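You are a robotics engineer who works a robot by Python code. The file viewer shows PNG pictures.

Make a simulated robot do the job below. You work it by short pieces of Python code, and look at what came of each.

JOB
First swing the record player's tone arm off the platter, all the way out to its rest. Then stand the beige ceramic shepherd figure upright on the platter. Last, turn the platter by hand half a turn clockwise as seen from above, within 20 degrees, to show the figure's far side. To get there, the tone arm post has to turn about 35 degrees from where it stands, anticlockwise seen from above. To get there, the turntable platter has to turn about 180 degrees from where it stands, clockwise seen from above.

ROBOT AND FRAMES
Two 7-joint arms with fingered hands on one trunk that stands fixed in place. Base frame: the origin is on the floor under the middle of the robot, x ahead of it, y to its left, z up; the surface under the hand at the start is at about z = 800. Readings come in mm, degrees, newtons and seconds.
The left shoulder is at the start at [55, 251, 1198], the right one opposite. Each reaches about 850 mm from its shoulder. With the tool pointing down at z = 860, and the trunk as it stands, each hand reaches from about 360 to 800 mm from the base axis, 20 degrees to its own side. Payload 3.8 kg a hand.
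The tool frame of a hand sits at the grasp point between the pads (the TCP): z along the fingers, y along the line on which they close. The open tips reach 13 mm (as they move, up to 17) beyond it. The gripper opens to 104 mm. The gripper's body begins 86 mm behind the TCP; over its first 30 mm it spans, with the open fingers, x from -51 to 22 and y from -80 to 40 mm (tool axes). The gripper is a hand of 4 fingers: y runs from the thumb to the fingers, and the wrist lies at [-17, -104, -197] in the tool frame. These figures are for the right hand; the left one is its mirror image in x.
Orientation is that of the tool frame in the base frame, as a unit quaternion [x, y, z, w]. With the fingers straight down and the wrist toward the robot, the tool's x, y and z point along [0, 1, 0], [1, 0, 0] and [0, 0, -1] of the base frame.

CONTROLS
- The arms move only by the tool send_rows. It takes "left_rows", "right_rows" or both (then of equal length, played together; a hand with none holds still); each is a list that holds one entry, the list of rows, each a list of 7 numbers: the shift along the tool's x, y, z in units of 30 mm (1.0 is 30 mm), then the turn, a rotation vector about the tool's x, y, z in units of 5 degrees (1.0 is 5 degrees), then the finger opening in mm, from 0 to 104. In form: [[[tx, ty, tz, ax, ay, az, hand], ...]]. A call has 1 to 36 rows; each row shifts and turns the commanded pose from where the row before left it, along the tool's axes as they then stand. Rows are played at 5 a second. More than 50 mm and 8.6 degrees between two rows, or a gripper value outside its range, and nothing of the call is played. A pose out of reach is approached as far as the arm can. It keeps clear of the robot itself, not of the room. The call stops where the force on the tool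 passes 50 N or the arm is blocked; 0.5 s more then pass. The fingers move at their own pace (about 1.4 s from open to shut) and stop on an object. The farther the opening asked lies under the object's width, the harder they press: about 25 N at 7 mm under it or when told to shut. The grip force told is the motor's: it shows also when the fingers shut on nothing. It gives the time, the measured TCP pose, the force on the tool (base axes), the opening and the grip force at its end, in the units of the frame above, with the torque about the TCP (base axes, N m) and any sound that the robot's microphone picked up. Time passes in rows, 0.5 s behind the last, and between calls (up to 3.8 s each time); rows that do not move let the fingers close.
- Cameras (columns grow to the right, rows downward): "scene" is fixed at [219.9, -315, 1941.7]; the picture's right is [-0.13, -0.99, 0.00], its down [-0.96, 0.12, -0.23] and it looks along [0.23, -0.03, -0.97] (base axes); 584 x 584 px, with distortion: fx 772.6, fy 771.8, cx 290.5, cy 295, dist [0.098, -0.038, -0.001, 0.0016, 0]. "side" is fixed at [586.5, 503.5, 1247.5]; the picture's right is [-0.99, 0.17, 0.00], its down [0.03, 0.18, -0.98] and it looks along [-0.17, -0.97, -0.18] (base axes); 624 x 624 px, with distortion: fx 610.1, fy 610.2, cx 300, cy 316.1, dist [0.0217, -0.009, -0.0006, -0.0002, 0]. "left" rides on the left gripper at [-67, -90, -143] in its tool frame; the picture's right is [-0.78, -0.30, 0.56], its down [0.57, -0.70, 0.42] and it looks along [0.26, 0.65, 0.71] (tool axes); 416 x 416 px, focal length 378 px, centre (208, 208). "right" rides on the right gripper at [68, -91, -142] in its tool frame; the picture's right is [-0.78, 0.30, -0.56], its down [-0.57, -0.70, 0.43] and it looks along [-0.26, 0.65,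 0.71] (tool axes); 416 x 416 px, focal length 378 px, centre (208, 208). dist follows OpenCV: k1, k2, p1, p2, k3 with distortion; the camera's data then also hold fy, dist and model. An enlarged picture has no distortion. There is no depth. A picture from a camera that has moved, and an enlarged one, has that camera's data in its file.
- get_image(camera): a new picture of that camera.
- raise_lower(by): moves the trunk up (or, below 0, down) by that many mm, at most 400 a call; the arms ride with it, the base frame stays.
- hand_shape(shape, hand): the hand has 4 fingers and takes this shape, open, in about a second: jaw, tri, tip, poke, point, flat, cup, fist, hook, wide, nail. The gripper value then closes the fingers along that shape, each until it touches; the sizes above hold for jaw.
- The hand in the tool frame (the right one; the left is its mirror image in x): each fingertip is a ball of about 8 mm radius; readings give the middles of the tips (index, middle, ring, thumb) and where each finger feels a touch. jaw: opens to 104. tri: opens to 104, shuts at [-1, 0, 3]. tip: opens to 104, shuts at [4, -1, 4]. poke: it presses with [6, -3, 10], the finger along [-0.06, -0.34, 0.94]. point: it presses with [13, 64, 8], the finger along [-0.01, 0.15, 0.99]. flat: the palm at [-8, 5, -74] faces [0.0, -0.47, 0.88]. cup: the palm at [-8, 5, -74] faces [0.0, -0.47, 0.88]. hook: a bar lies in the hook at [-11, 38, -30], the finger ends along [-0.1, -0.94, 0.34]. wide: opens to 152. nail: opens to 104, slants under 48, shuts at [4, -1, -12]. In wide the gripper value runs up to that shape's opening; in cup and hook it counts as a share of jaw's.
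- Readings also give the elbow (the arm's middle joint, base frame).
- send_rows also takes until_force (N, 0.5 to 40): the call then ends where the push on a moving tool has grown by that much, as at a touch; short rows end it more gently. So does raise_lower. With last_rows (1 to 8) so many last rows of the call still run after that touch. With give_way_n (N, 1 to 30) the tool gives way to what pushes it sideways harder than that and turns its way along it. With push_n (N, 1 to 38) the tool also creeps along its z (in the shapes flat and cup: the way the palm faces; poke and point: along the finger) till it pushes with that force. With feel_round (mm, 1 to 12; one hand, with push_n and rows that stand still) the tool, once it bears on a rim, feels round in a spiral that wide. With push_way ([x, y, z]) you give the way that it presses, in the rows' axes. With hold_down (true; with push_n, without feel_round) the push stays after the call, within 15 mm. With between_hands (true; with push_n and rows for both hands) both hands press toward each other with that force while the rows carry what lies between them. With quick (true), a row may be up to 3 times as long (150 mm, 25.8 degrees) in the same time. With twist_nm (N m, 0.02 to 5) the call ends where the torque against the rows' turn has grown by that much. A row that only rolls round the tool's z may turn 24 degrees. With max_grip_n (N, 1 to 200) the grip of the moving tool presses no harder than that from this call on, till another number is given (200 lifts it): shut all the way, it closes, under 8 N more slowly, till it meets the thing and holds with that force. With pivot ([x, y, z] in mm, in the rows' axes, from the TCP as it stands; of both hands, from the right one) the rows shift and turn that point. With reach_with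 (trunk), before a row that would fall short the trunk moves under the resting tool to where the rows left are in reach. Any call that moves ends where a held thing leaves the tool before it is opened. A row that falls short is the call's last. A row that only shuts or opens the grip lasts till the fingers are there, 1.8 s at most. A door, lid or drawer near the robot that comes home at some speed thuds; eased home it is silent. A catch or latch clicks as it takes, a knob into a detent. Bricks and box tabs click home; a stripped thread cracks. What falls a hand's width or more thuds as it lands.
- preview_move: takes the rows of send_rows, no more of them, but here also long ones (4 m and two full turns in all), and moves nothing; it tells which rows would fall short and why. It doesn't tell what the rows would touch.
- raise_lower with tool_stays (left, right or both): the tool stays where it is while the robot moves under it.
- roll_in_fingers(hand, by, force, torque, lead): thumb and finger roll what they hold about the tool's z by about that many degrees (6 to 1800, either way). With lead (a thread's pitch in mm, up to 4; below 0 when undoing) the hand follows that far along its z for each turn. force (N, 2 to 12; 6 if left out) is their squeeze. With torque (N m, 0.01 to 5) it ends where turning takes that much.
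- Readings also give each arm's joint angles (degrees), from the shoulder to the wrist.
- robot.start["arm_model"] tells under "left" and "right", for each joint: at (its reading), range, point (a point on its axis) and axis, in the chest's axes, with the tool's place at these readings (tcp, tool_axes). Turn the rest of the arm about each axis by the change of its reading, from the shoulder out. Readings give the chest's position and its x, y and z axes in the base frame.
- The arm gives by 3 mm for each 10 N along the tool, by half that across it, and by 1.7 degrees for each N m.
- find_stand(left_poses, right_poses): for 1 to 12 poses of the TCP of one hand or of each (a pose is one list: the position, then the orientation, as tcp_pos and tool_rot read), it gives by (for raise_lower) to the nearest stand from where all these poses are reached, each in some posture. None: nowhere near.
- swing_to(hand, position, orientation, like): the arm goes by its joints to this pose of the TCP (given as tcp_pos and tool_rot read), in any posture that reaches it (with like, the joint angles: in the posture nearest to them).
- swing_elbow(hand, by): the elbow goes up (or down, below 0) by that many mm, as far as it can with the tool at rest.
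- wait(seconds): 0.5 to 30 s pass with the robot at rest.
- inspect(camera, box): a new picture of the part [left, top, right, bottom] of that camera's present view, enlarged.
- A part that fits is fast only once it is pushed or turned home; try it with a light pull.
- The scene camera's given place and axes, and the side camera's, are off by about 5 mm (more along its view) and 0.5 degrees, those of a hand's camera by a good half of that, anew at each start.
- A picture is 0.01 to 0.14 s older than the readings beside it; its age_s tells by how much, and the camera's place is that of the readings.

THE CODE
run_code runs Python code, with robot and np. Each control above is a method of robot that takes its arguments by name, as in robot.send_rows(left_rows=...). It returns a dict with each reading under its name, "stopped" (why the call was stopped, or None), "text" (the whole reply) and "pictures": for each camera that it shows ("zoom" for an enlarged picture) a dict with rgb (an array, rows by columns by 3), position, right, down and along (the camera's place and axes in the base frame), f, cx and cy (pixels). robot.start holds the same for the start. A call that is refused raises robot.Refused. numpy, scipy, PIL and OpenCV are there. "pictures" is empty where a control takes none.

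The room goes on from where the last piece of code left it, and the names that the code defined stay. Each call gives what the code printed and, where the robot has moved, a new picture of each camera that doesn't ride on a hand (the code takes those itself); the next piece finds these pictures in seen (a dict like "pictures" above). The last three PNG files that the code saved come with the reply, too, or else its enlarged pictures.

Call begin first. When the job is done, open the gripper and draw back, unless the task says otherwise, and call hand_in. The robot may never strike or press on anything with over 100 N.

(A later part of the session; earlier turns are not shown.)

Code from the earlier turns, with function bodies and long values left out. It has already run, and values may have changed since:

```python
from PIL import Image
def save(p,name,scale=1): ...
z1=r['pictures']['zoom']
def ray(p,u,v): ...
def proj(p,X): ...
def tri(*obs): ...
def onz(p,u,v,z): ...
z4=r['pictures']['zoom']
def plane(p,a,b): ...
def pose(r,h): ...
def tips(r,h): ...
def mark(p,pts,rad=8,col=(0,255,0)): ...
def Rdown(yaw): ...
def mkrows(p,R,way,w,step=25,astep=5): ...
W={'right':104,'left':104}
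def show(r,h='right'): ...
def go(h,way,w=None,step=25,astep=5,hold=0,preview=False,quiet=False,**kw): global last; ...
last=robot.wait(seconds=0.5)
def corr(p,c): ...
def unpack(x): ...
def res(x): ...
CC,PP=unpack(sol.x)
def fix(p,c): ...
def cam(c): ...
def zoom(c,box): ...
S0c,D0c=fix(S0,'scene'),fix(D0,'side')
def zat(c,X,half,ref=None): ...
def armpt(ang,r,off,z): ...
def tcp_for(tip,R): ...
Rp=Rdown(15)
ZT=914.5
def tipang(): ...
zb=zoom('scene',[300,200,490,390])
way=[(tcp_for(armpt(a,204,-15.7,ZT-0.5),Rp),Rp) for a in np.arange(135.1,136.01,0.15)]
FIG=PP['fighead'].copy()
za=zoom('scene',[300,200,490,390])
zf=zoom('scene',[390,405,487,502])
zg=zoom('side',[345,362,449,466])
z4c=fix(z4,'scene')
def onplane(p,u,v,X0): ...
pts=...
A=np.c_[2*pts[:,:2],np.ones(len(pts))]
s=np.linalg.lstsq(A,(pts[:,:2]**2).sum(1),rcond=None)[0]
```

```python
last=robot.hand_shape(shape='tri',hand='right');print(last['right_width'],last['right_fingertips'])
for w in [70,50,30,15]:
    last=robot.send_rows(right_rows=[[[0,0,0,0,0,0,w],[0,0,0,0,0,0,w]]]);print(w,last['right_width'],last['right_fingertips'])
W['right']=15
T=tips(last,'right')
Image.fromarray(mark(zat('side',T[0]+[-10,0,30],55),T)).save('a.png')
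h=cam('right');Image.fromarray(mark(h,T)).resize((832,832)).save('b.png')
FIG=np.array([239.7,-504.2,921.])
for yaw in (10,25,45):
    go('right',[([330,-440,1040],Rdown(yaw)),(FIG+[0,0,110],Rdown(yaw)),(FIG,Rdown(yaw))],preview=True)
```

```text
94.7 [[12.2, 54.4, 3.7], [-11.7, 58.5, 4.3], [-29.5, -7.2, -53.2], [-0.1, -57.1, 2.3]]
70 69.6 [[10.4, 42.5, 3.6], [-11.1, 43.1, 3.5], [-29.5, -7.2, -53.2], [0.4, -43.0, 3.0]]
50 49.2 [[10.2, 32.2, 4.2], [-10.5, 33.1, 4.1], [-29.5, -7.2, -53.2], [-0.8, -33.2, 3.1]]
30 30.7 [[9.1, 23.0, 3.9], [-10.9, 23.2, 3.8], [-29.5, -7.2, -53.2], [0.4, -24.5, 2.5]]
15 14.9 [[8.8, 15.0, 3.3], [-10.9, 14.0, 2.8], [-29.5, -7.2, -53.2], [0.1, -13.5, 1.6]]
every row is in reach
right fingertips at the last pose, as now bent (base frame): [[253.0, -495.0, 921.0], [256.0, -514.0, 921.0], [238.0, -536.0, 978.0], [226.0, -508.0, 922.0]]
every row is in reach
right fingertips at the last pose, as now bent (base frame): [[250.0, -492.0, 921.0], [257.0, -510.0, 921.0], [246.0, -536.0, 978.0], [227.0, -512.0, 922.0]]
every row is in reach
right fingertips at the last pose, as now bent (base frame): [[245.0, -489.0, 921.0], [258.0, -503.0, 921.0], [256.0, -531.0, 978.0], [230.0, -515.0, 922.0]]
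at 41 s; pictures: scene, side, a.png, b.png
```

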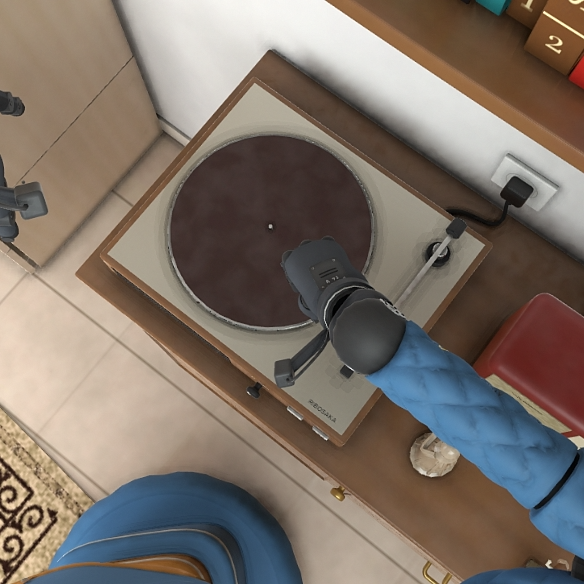

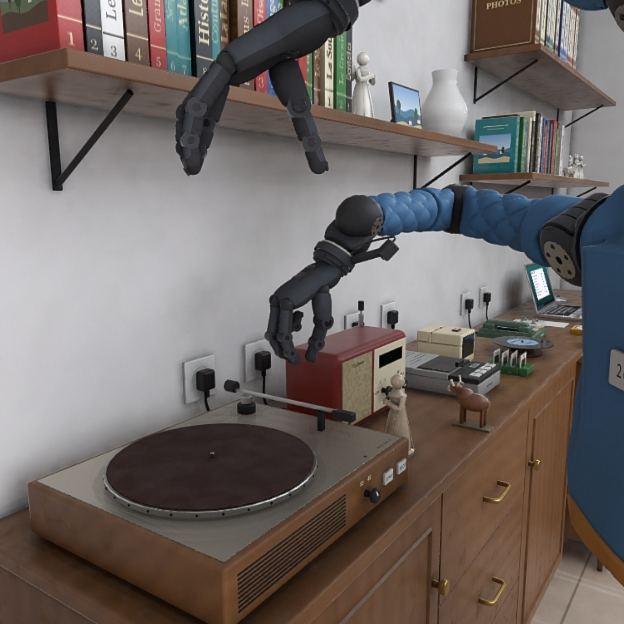

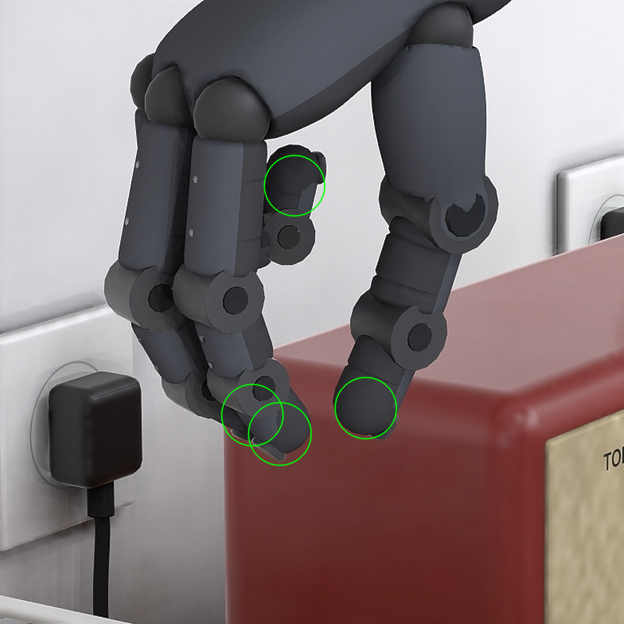

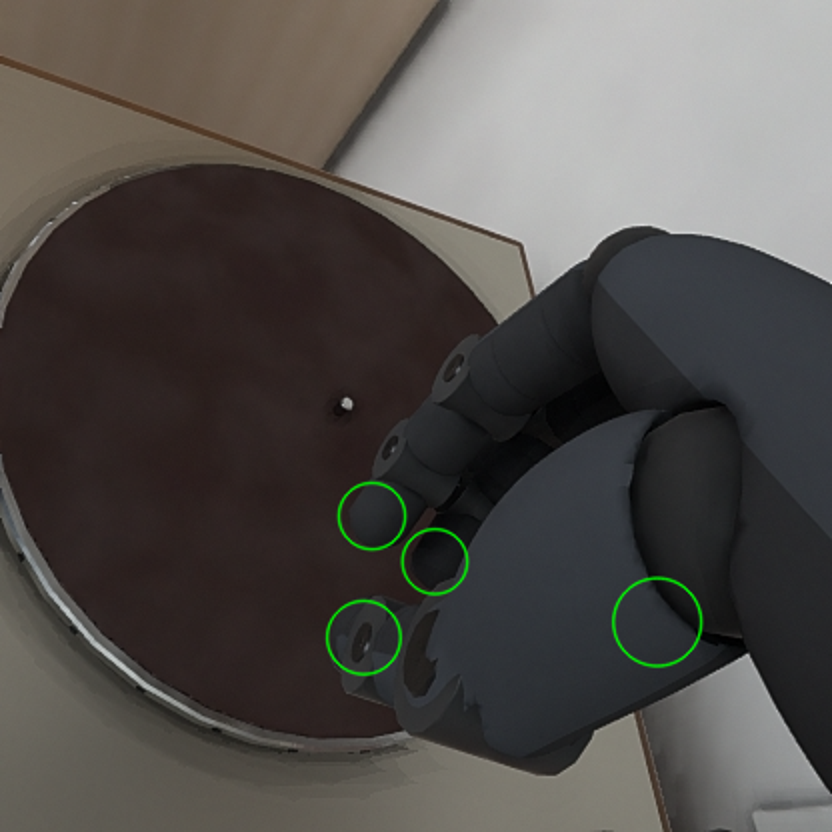

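```python
Rg=Rdown(15)
GOFF=np.array([-0.7,2.0,2.7])
G=FIG-Rg.apply(GOFF);print(G)
go('right',[([330,-440,1040],Rg,60),(G+[0,0,105],Rg,60)],step=20,hold=2)
go('right',[(G+[0,0,60],Rg,60)],step=10,hold=2)
T=tips(last,'right');print(T)
def markfig(p,ax,T):
    im=mark(p,T);p2=dict(p);p2['rgb']=im
    return mark(p2,[[ax[0],ax[1],934]],12.3,(255,0,0))
Image.fromarray(markfig(zat('side',FIG+[0,0,20],55),FIG,T)).save('a.png')
h=cam('right');Hf1=h;Image.fromarray(markfig(h,FIG,T)).resize((832,832)).save('b.png')
```

```text
[ 237.6 -504.   923.7]
right t 45.4 stop None p [ 235.4 -506.5 1031.1] q [0.609, 0.793, 0.001, 0.0] F [-0.9, -0.3, 0.4] T [-0.01, 0.0, 0.0] w 58.9 g 0.1 j [-31.9, 44.0, 79.9, 132.1, 91.0, -99.6, -14.3] elb [-69.2, -499.3, 1025.2]
right t 46.9 stop None p [ 240.8 -503.2  984.1] q [0.608, 0.794, -0.002, 0.004] F [0.3, 0.1, -0.2] T [0.02, 0.01, -0.01] w 58.9 g 0.1 j [-32.4, 37.9, 72.5, 133.2, 84.1, -94.4, -19.3] elb [-81.8, -469.2, 1005.1]
[[ 273.9 -483.3  979.5]
 [ 280.6 -504.1  980.1]
 [ 241.3 -533.1 1037.5]
 [ 203.6 -513.8  981.2]]
at 47 s; pictures: scene, side, a.png, b.png
```

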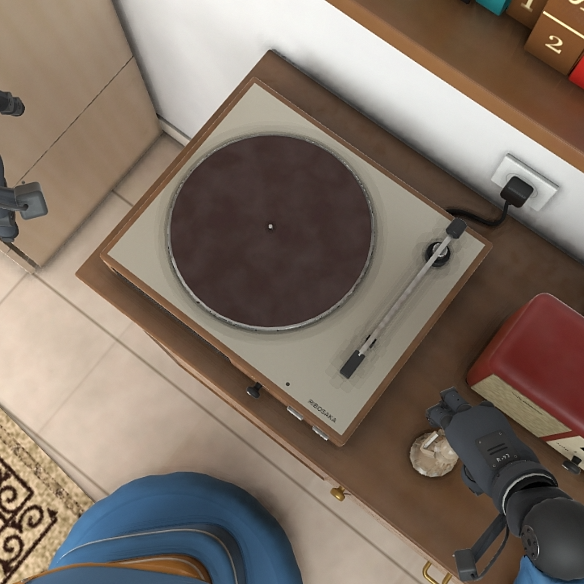

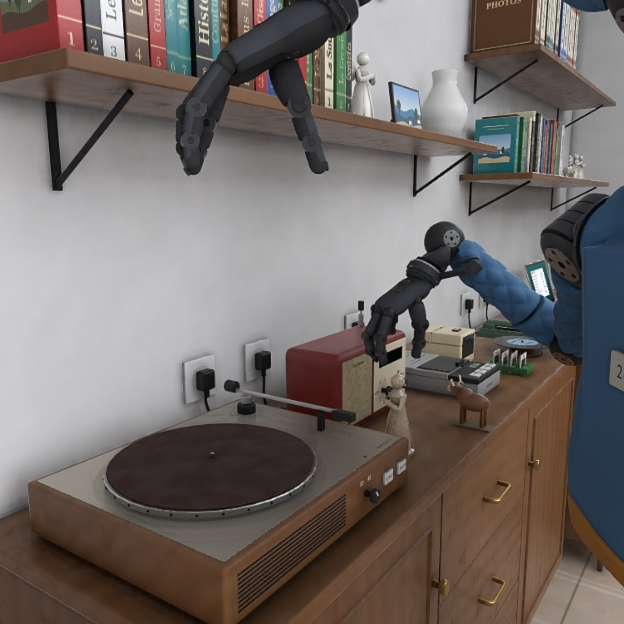

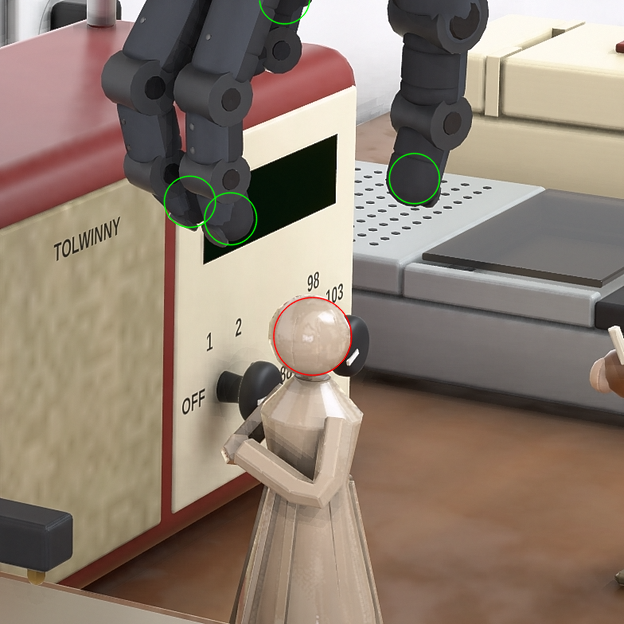

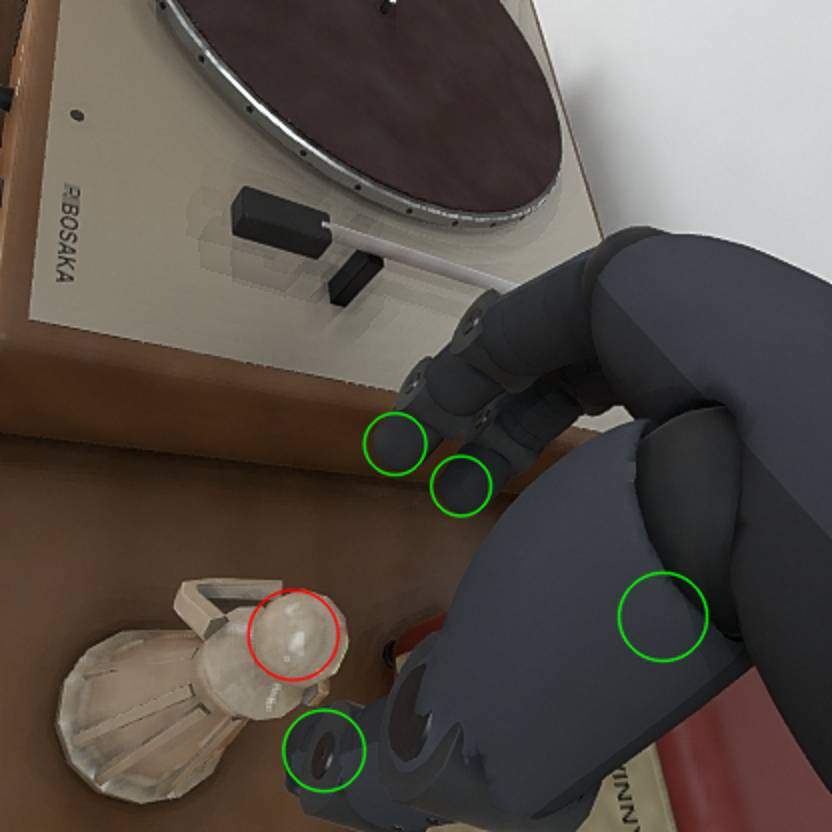

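```python
zs=zat('side',FIG+[0,0,20],55)
Xh,e=tri((Hf1,150,318.2),(zs,310,335.5),(z4c,358,255));print(Xh,e)
FIG=np.array([Xh[0]-0.3,Xh[1],921.2]);G=FIG-Rg.apply(GOFF);print(G)
go('right',[(G+[0,0,25],Rg,60)],step=8,hold=2,until_force=3)
go('right',[(G,Rg,60)],step=5,hold=3,until_force=3)
T=tips(last,'right');print(T)
Image.fromarray(markfig(zat('side',FIG+[0,0,20],55),FIG,T)).save('a.png')
h=cam('right');Hf2=h;Image.fromarray(markfig(h,FIG,T)).resize((832,832)).save('b.png')
```

```text
[ 240.5 -505.5  934. ] [0.8, 0.6, 0.6]
[ 238.1 -505.3  923.9]
right t 49.0 stop None p [ 238.3 -504.5  949.1] q [0.609, 0.793, 0.002, 0.0] F [-0.2, 0.3, 0.0] T [-0.02, 0.04, 0.02] w 58.9 g 0.0 j [-33.1, 33.6, 68.5, 131.8, 80.5, -91.3, -24.3] elb [-93.3, -451.2, 990.8]
right t 51.0 stop None p [ 236.1 -506.4  922.6] q [0.608, 0.794, 0.001, -0.001] F [-0.9, 0.3, -0.1] T [-0.04, -0.02, 0.03] w 58.9 g 0.0 j [-33.4, 30.8, 65.5, 130.6, 77.8, -88.8, -27.7] elb [-99.2, -439.4, 984.2]
[[ 269.2 -486.5  918. ]
 [ 275.9 -507.2  918.4]
 [ 236.9 -536.9  975.7]
 [ 198.9 -517.   919.8]]
at 51 s; pictures: scene, side, a.png, b.png
```

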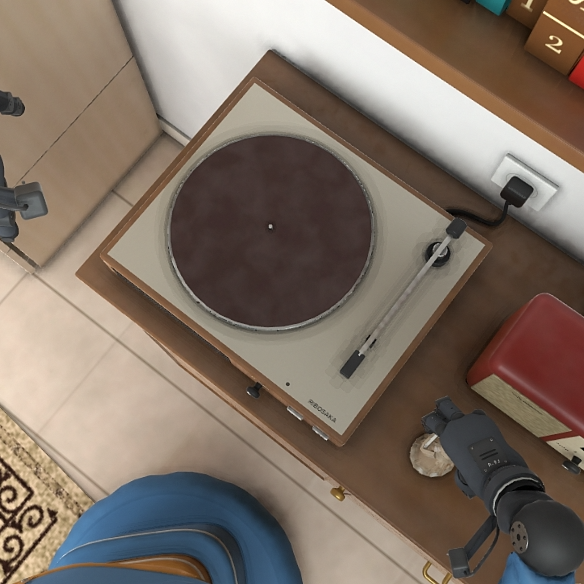

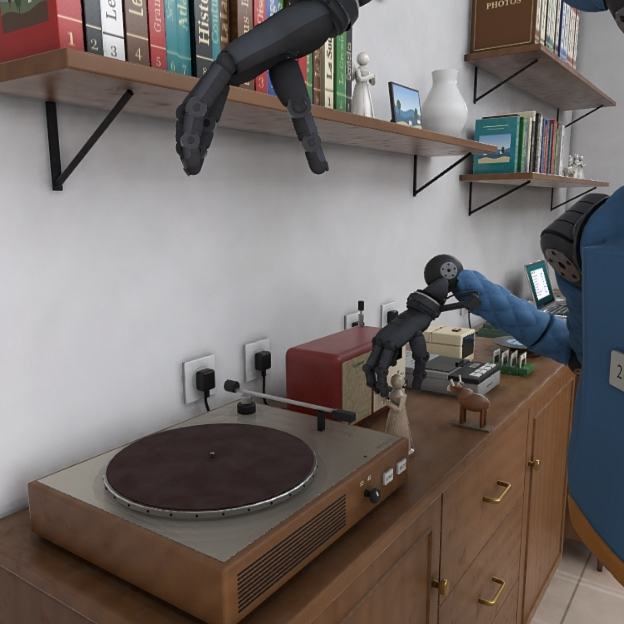

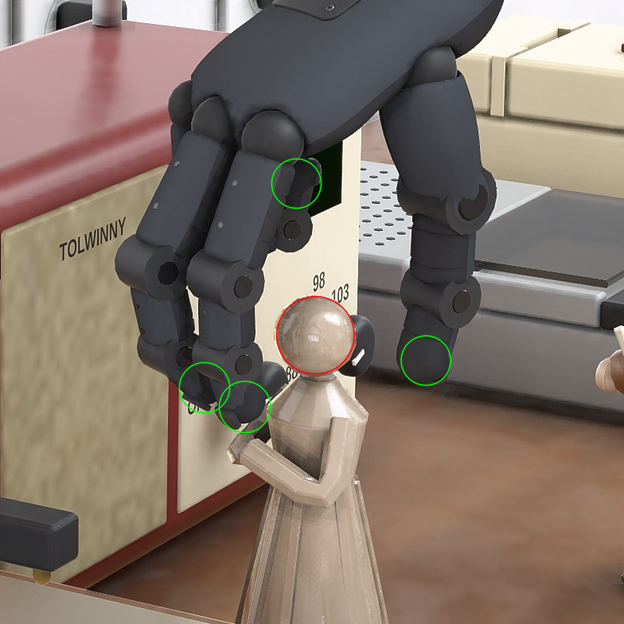

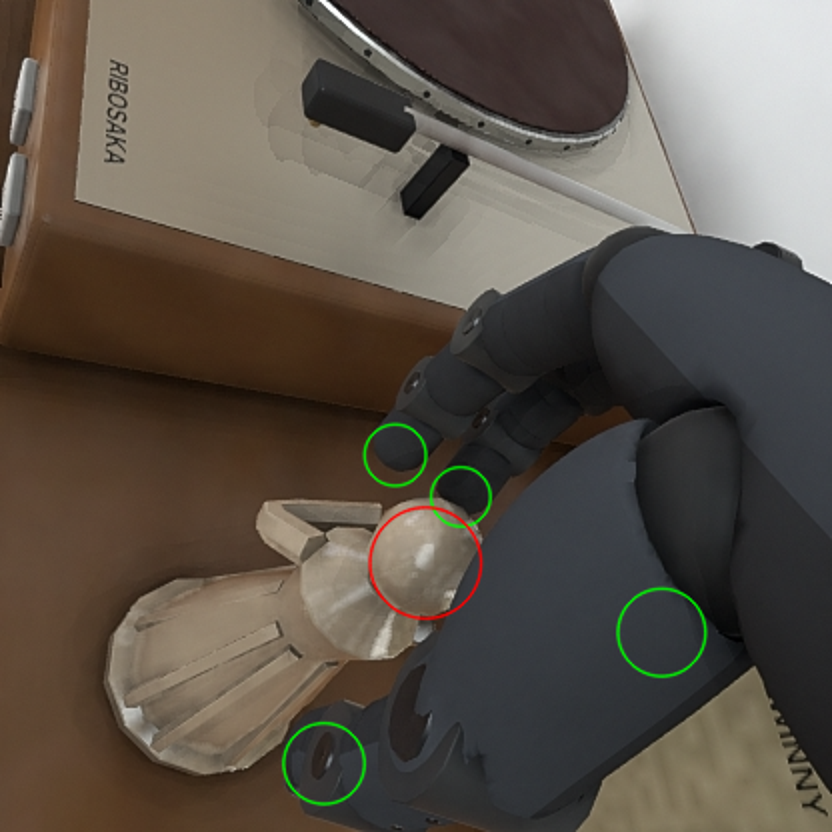

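```python
last=robot.wait(seconds=0.6);show(last)
go('right',[(G,Rg,36)],step=5,hold=4)
last=robot.wait(seconds=0.6);show(last)
T=tips(last,'right');print(T)
Image.fromarray(markfig(zat('side',FIG+[0,0,20],55),FIG,T)).save('a.png')
h=cam('right');Hf2=h;Image.fromarray(markfig(h,FIG,T)).resize((832,832)).save('b.png')
```

```text
right t 51.6 stop None p [ 236.2 -506.3  922.7] q [0.608, 0.794, 0.002, 0.0] F [-0.4, 0.0, -0.4] T [0.06, 0.0, -0.01] w 58.9 g 0.1 j [-33.4, 30.8, 65.5, 130.6, 77.8, -88.8, -27.7] elb [-99.2, -439.4, 984.2]
right t 53.0 stop None p [ 240.4 -504.6  925.2] q [0.609, 0.793, -0.004, -0.002] F [0.0, 0.3, -0.4] T [0.04, -0.01, -0.01] w 35.6 g 0.0 j [-33.2, 31.6, 64.9, 131.0, 77.2, -88.9, -26.6] elb [-100.8, -441.8, 984.4]
right t 53.6 stop None p [ 240.4 -504.6  925.2] q [0.609, 0.793, -0.004, -0.002] F [0.4, -0.4, 0.1] T [0.02, 0.01, 0.01] w 36.5 g 0.1 j [-33.2, 31.6, 64.9, 131.0, 77.2, -88.9, -26.6] elb [-100.8, -441.8, 984.4]
[[ 262.3 -489.   921.1]
 [ 267.3 -508.7  921.3]
 [ 241.5 -534.8  978.5]
 [ 216.  -511.3  923.1]]
at 54 s; pictures: scene, side, a.png, b.png
```

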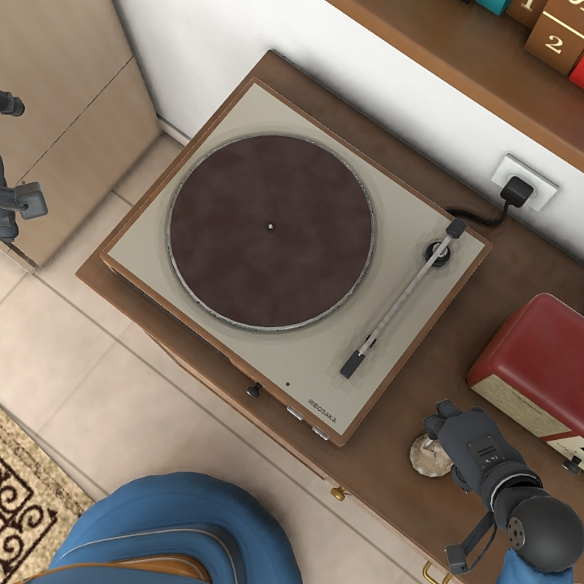

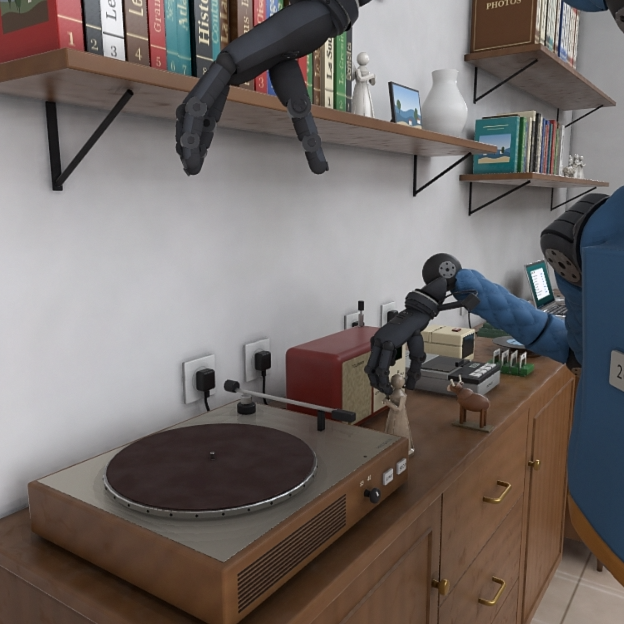

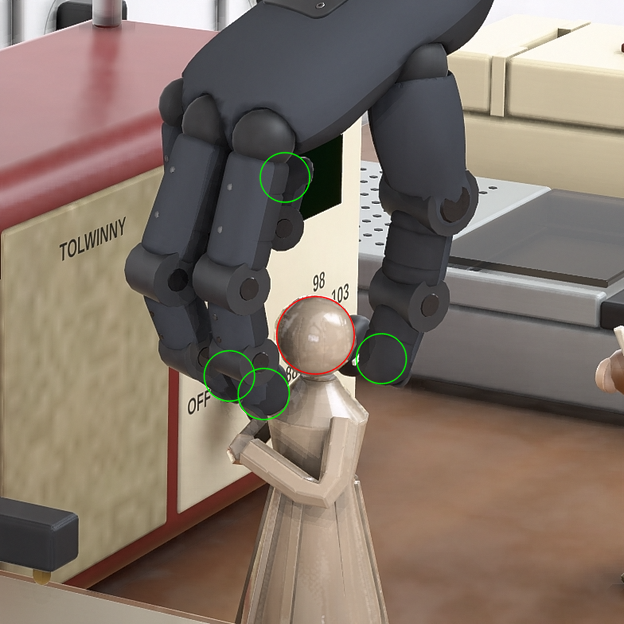

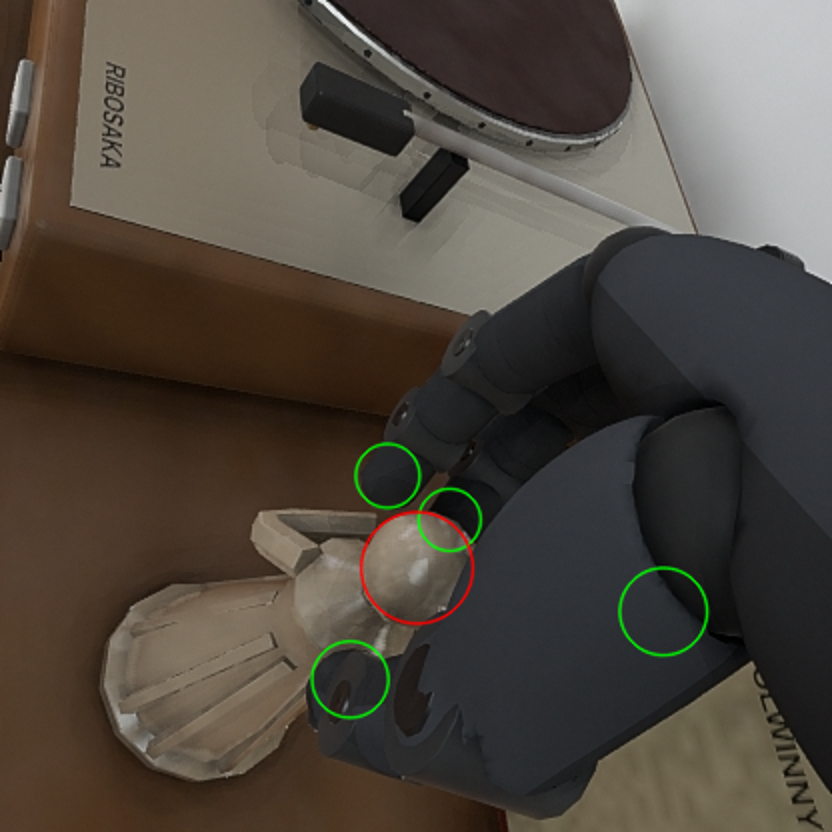

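```python
last=robot.send_rows(right_rows=[[[0,-1.3/30,0.4/30,0,0,0,36],[0,0,0,0,0,0,36],[0,0,0,0,0,0,36]]]);show(last)
last=robot.send_rows(right_rows=[[[0,0,0,0,0,0,0]]*6],max_grip_n=6);show(last);W['right']=0
print(last['right_fingertips'],last.get('right_mean force'))
T=tips(last,'right');print(T)
Image.fromarray(markfig(zat('side',FIG+[0,0,-30],55),FIG,T)).save('a.png')
h=cam('right');Image.fromarray(markfig(h,FIG,T)).resize((832,832)).save('b.png')
```

```text
right t 54.2 stop None p [ 238.3 -505.3  925.2] q [0.608, 0.794, -0.004, -0.002] F [0.5, -0.6, 0.0] T [0.0, 0.0, 0.03] w 36.5 g 0.0 j [-33.4, 31.3, 65.1, 131.0, 77.3, -88.9, -27.0] elb [-98.6, -438.0, 982.9]
right t 56.8 stop None p [ 238.6 -505.2  925.6] q [0.608, 0.794, -0.004, 0.0] F [1.2, 0.0, 0.5] T [-0.01, -0.12, 0.0] w 11.4 g 4.0 j [-33.3, 31.3, 65.1, 131.0, 77.3, -88.9, -27.0] elb [-98.6, -438.0, 982.9]
   right_touch [[5.1, 8.3, -1.0], [-7.1, 10.8, 12.1], None, [0.3, -11.4, -5.1]]
[[6.9, 12.0, 4.3], [-11.7, 13.5, 4.1], [-29.8, -6.5, -61.8], [-0.2, -14.8, 3.1]] [0.43, 0.22, 0.41]
[[ 248.4 -495.4  921.2]
 [ 254.7 -513.   921.5]
 [ 240.4 -535.3  987.6]
 [ 224.3 -509.3  922.6]]
at 57 s; pictures: scene, side, a.png, b.png
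```

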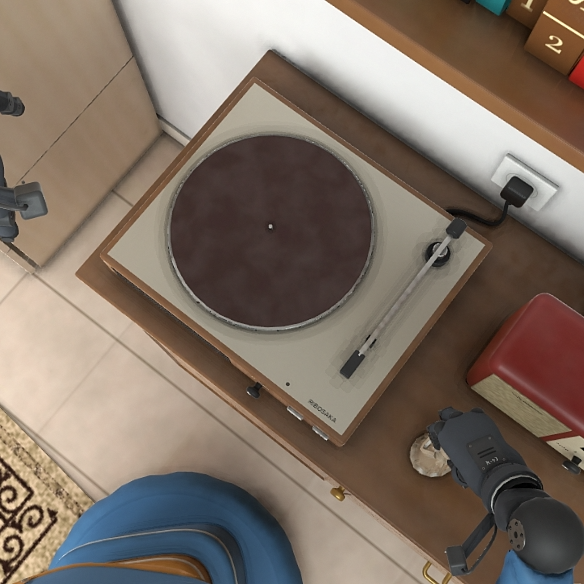

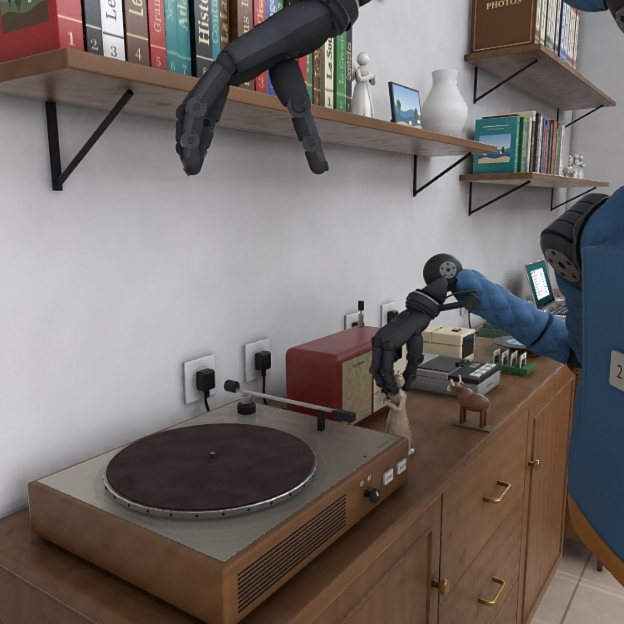

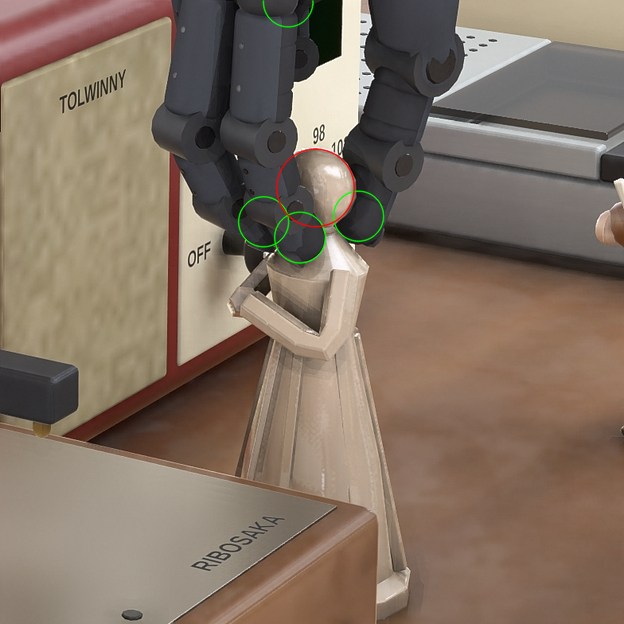

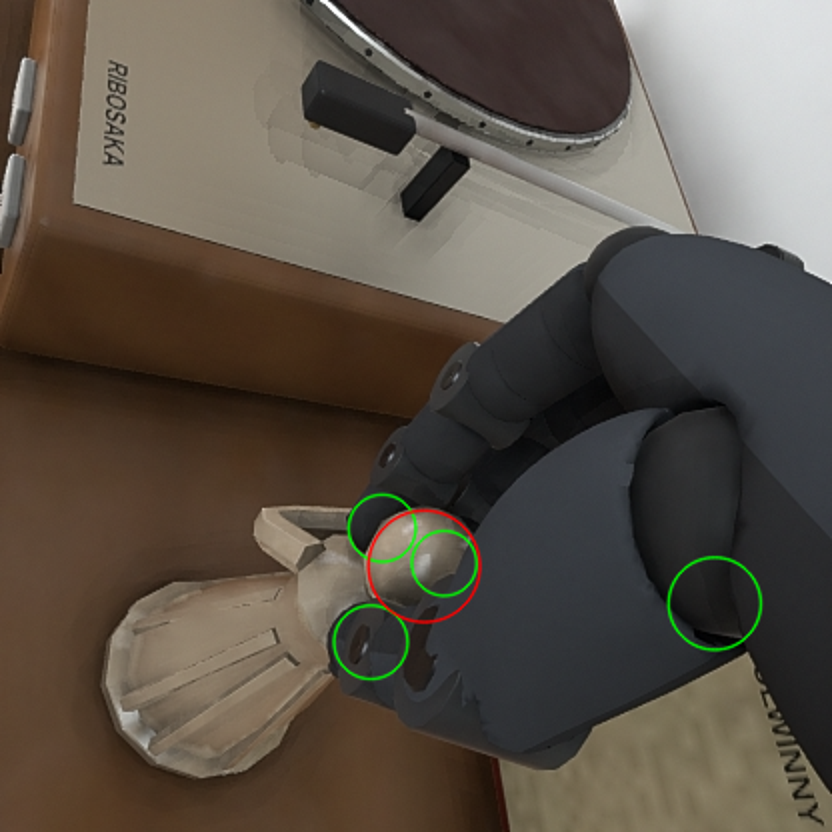

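```python
last=robot.send_rows(right_rows=[[[0,0,0,0,0,0,0]]*4],max_grip_n=12);show(last);print(last['right_fingertips'],last.get('right_mean force'))
p,R=pose(last,'right');PG=p.copy()
go('right',[(p+[0,0,20],R)],step=3,hold=4);print(last['right_fingertips'],last.get('right_mean force'))
T=tips(last,'right')
Image.fromarray(mark(zat('side',FIG+[0,0,-30],55),T)).save('a.png')
h=cam('right');Image.fromarray(mark(h,T)).resize((832,832)).save('b.png')
```

```text
right t 57.7 stop None p [ 238.5 -505.3  925.4] q [0.608, 0.794, -0.004, 0.0] F [0.4, -0.1, 0.0] T [-0.04, -0.14, -0.01] w 11.8 g 8.0 j [-33.3, 31.2, 65.2, 131.0, 77.3, -88.8, -27.2] elb [-98.6, -438.0, 982.9]
   right_touch [[5.4, 10.0, -1.3], [-7.0, 10.0, 12.4], None, [0.1, -10.4, -5.1]]
[[6.9, 12.0, 4.3], [-11.0, 13.1, 2.9], [-29.4, -5.0, -63.7], [-0.1, -13.5, 3.1]] [0.84, 0.71, 0.32]
right t 60.0 stop None p [ 236.6 -504.5  945.9] q [0.609, 0.793, -0.004, -0.002] F [-0.1, 0.4, -2.5] T [0.03, 0.01, -0.01] w 10.8 g 11.8 j [-33.3, 33.6, 67.8, 132.0, 79.7, -91.1, -24.2] elb [-96.4, -453.1, 992.7]
   right_touch [[4.8, 10.3, -3.3], [-7.6, 8.2, 7.3], None, [1.4, -9.0, -2.0]]
[[6.9, 12.0, 4.3], [-11.0, 11.2, 2.5], [-29.4, -3.6, -62.8], [0.4, -12.2, 2.7]] [-0.04, 0.08, -2.25]
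at 60 s; pictures: scene, side, a.png, b.png
```

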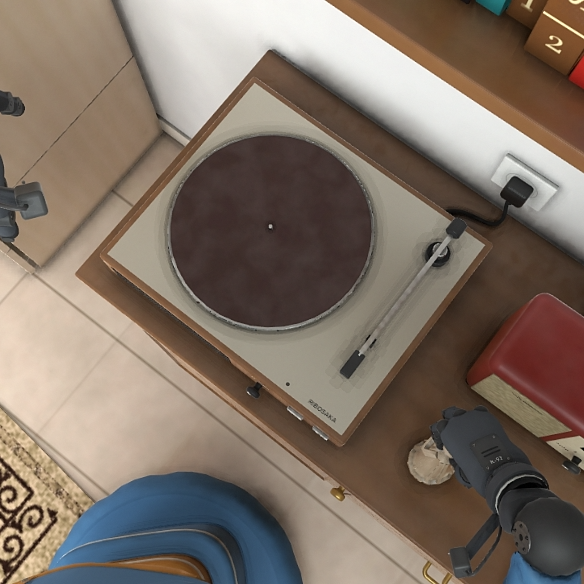

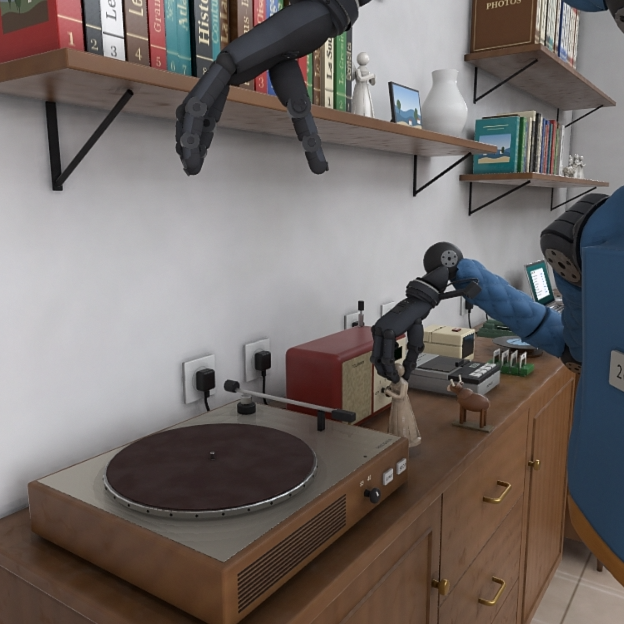

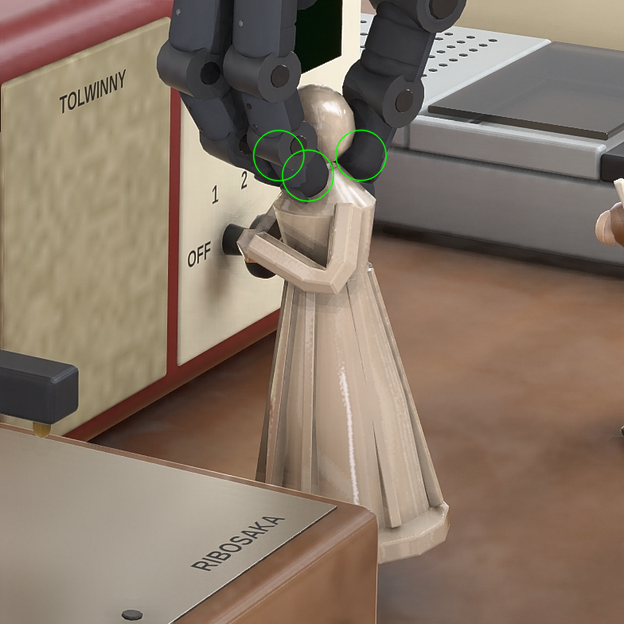

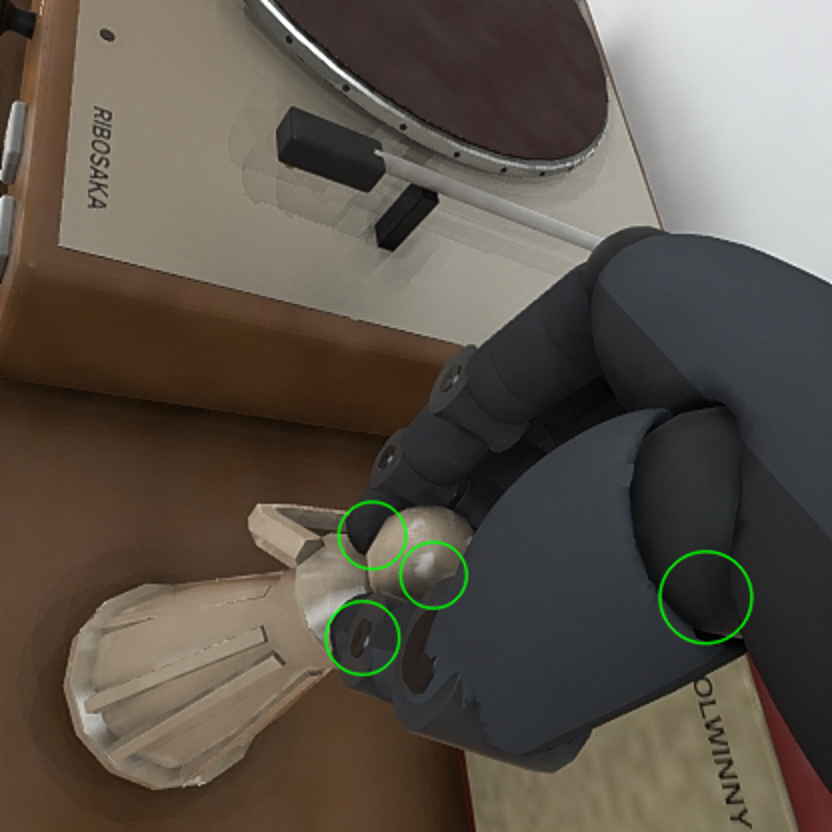

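```python
SP=PP['spindle'][:2]
PL=np.r_[SP+52*np.array([0,1.]),0]
p,R=pose(last,'right')
way=[([238,-503,1040],Rg),([270,-465,1085],Rg),([430,-350,1085],Rg),([PL[0]-2,PL[1],1085],Rg)]
r=go('right',way,preview=True)
if 'every row is in reach' in r['text']:
    go('right',way[:2],step=10,hold=2);print(last['right_fingertips'],last.get('right_mean force'))
    T=tips(last,'right')
    Image.fromarray(mark(zat('side',T[0]+[0,0,-50],60),T)).save('a.png')
    h=cam('right');Image.fromarray(mark(h,T)).resize((832,832)).save('b.png')
```

```text
every row is in reach
right fingertips at the last pose, as now bent (base frame): [[585.0, -252.0, 1080.0], [589.0, -270.0, 1081.0], [579.0, -293.0, 1148.0], [563.0, -265.0, 1082.0]]
right t 63.9 stop None p [ 270.2 -465.9 1082.2] q [0.609, 0.793, 0.003, 0.0] F [-0.7, 0.5, -2.7] T [-0.01, -0.01, -0.01] w 10.8 g 11.6 j [-29.4, 56.3, 78.7, 135.4, 94.7, -98.7, 1.6] elb [-27.2, -534.7, 1066.7]
   right_touch [[5.9, 11.2, -2.2], [-7.5, 8.0, 6.3], None, [-0.5, -9.2, -2.0]]
[[7.8, 10.5, 3.4], [-11.0, 11.2, 2.5], [-29.4, -3.6, -62.8], [0.0, -12.3, 2.6]] [0.31, 0.7, -1.48]
at 64 s; pictures: scene, side, a.png, b.png
```

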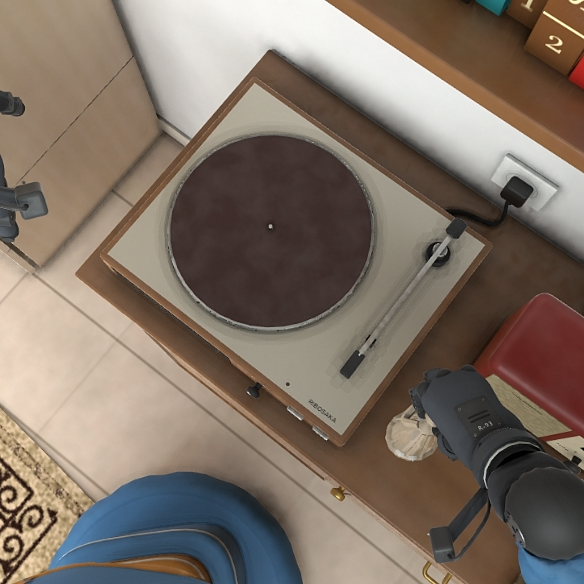

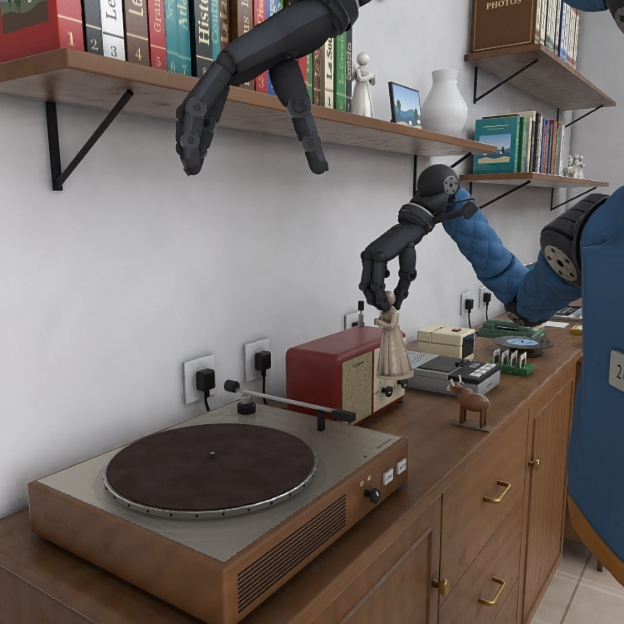

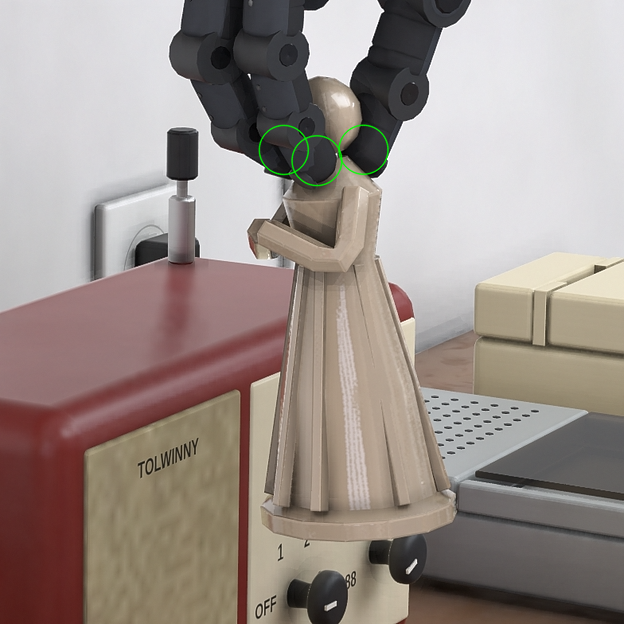

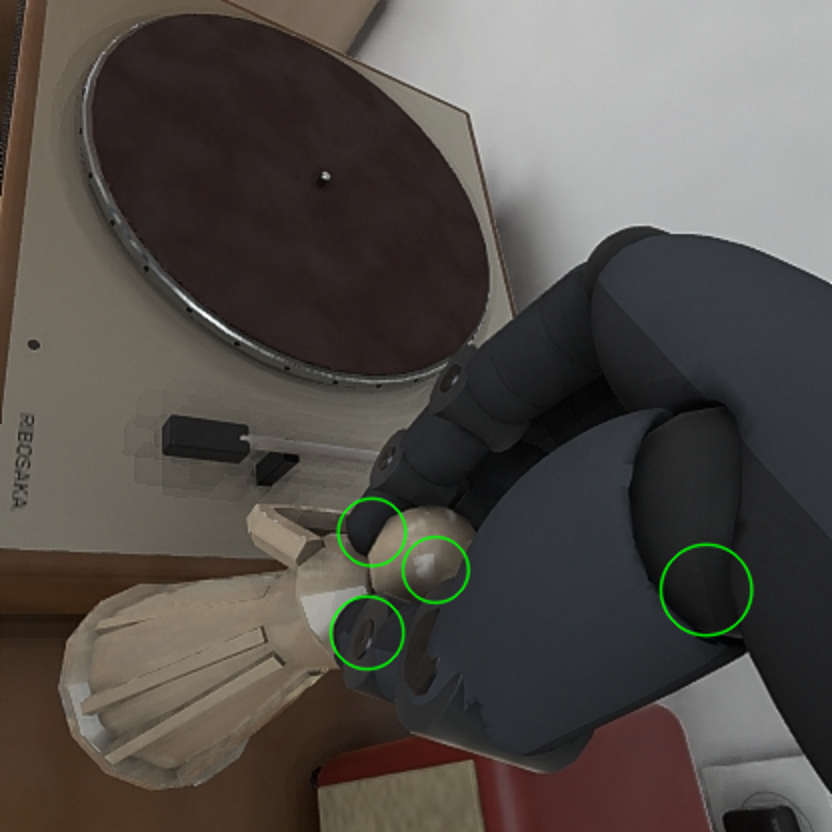

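```python
go('right',way[2:],step=14,hold=2)
go('right',[([PL[0]-2,PL[1],1050],Rg)],step=8,hold=3);print(last['right_fingertips'],last.get('right_mean force'))
T=tips(last,'right')
za=zat('side',T[0]+[0,0,-60],75);save(za,'a.png',1.5)
hb=cam('right');save(hb,'b.png',2)
zc=zat('scene',T[0]+[0,0,-100],60);save(zc,'c.png',1.5)
```

```text
right t 70.5 stop None p [ 576.5 -263.2 1085.2] q [0.609, 0.793, -0.002, 0.002] F [-0.2, 0.7, -2.2] T [-0.01, 0.02, -0.01] w 9.6 g 12.3 j [-49.2, 130.2, 56.4, 101.9, 88.2, -50.2, 38.3] elb [246.5, -482.2, 1318.9]
   right_touch [[4.7, 9.3, -1.0], [-7.4, 9.0, 4.9], None, [-0.9, -8.9, -1.4]]
right t 72.5 stop None p [ 574.6 -260.1 1050. ] q [0.609, 0.793, 0.002, -0.003] F [0.2, -0.1, -2.1] T [-0.01, 0.03, 0.02] w 9.6 g 12.0 j [-50.0, 130.1, 53.0, 103.7, 85.3, -46.2, 41.4] elb [251.6, -483.7, 1307.2]
   right_touch [[5.0, 9.7, -0.4], [-6.8, 8.6, 5.1], None, [0.4, -8.7, -0.8]]
[[7.8, 10.5, 3.4], [-11.0, 11.2, 2.5], [-29.4, -3.6, -62.8], [0.0, -12.3, 2.6]] [-0.05, -0.2, -2.25]
at 73 s; pictures: scene, side, a.png, b.png, c.png
```

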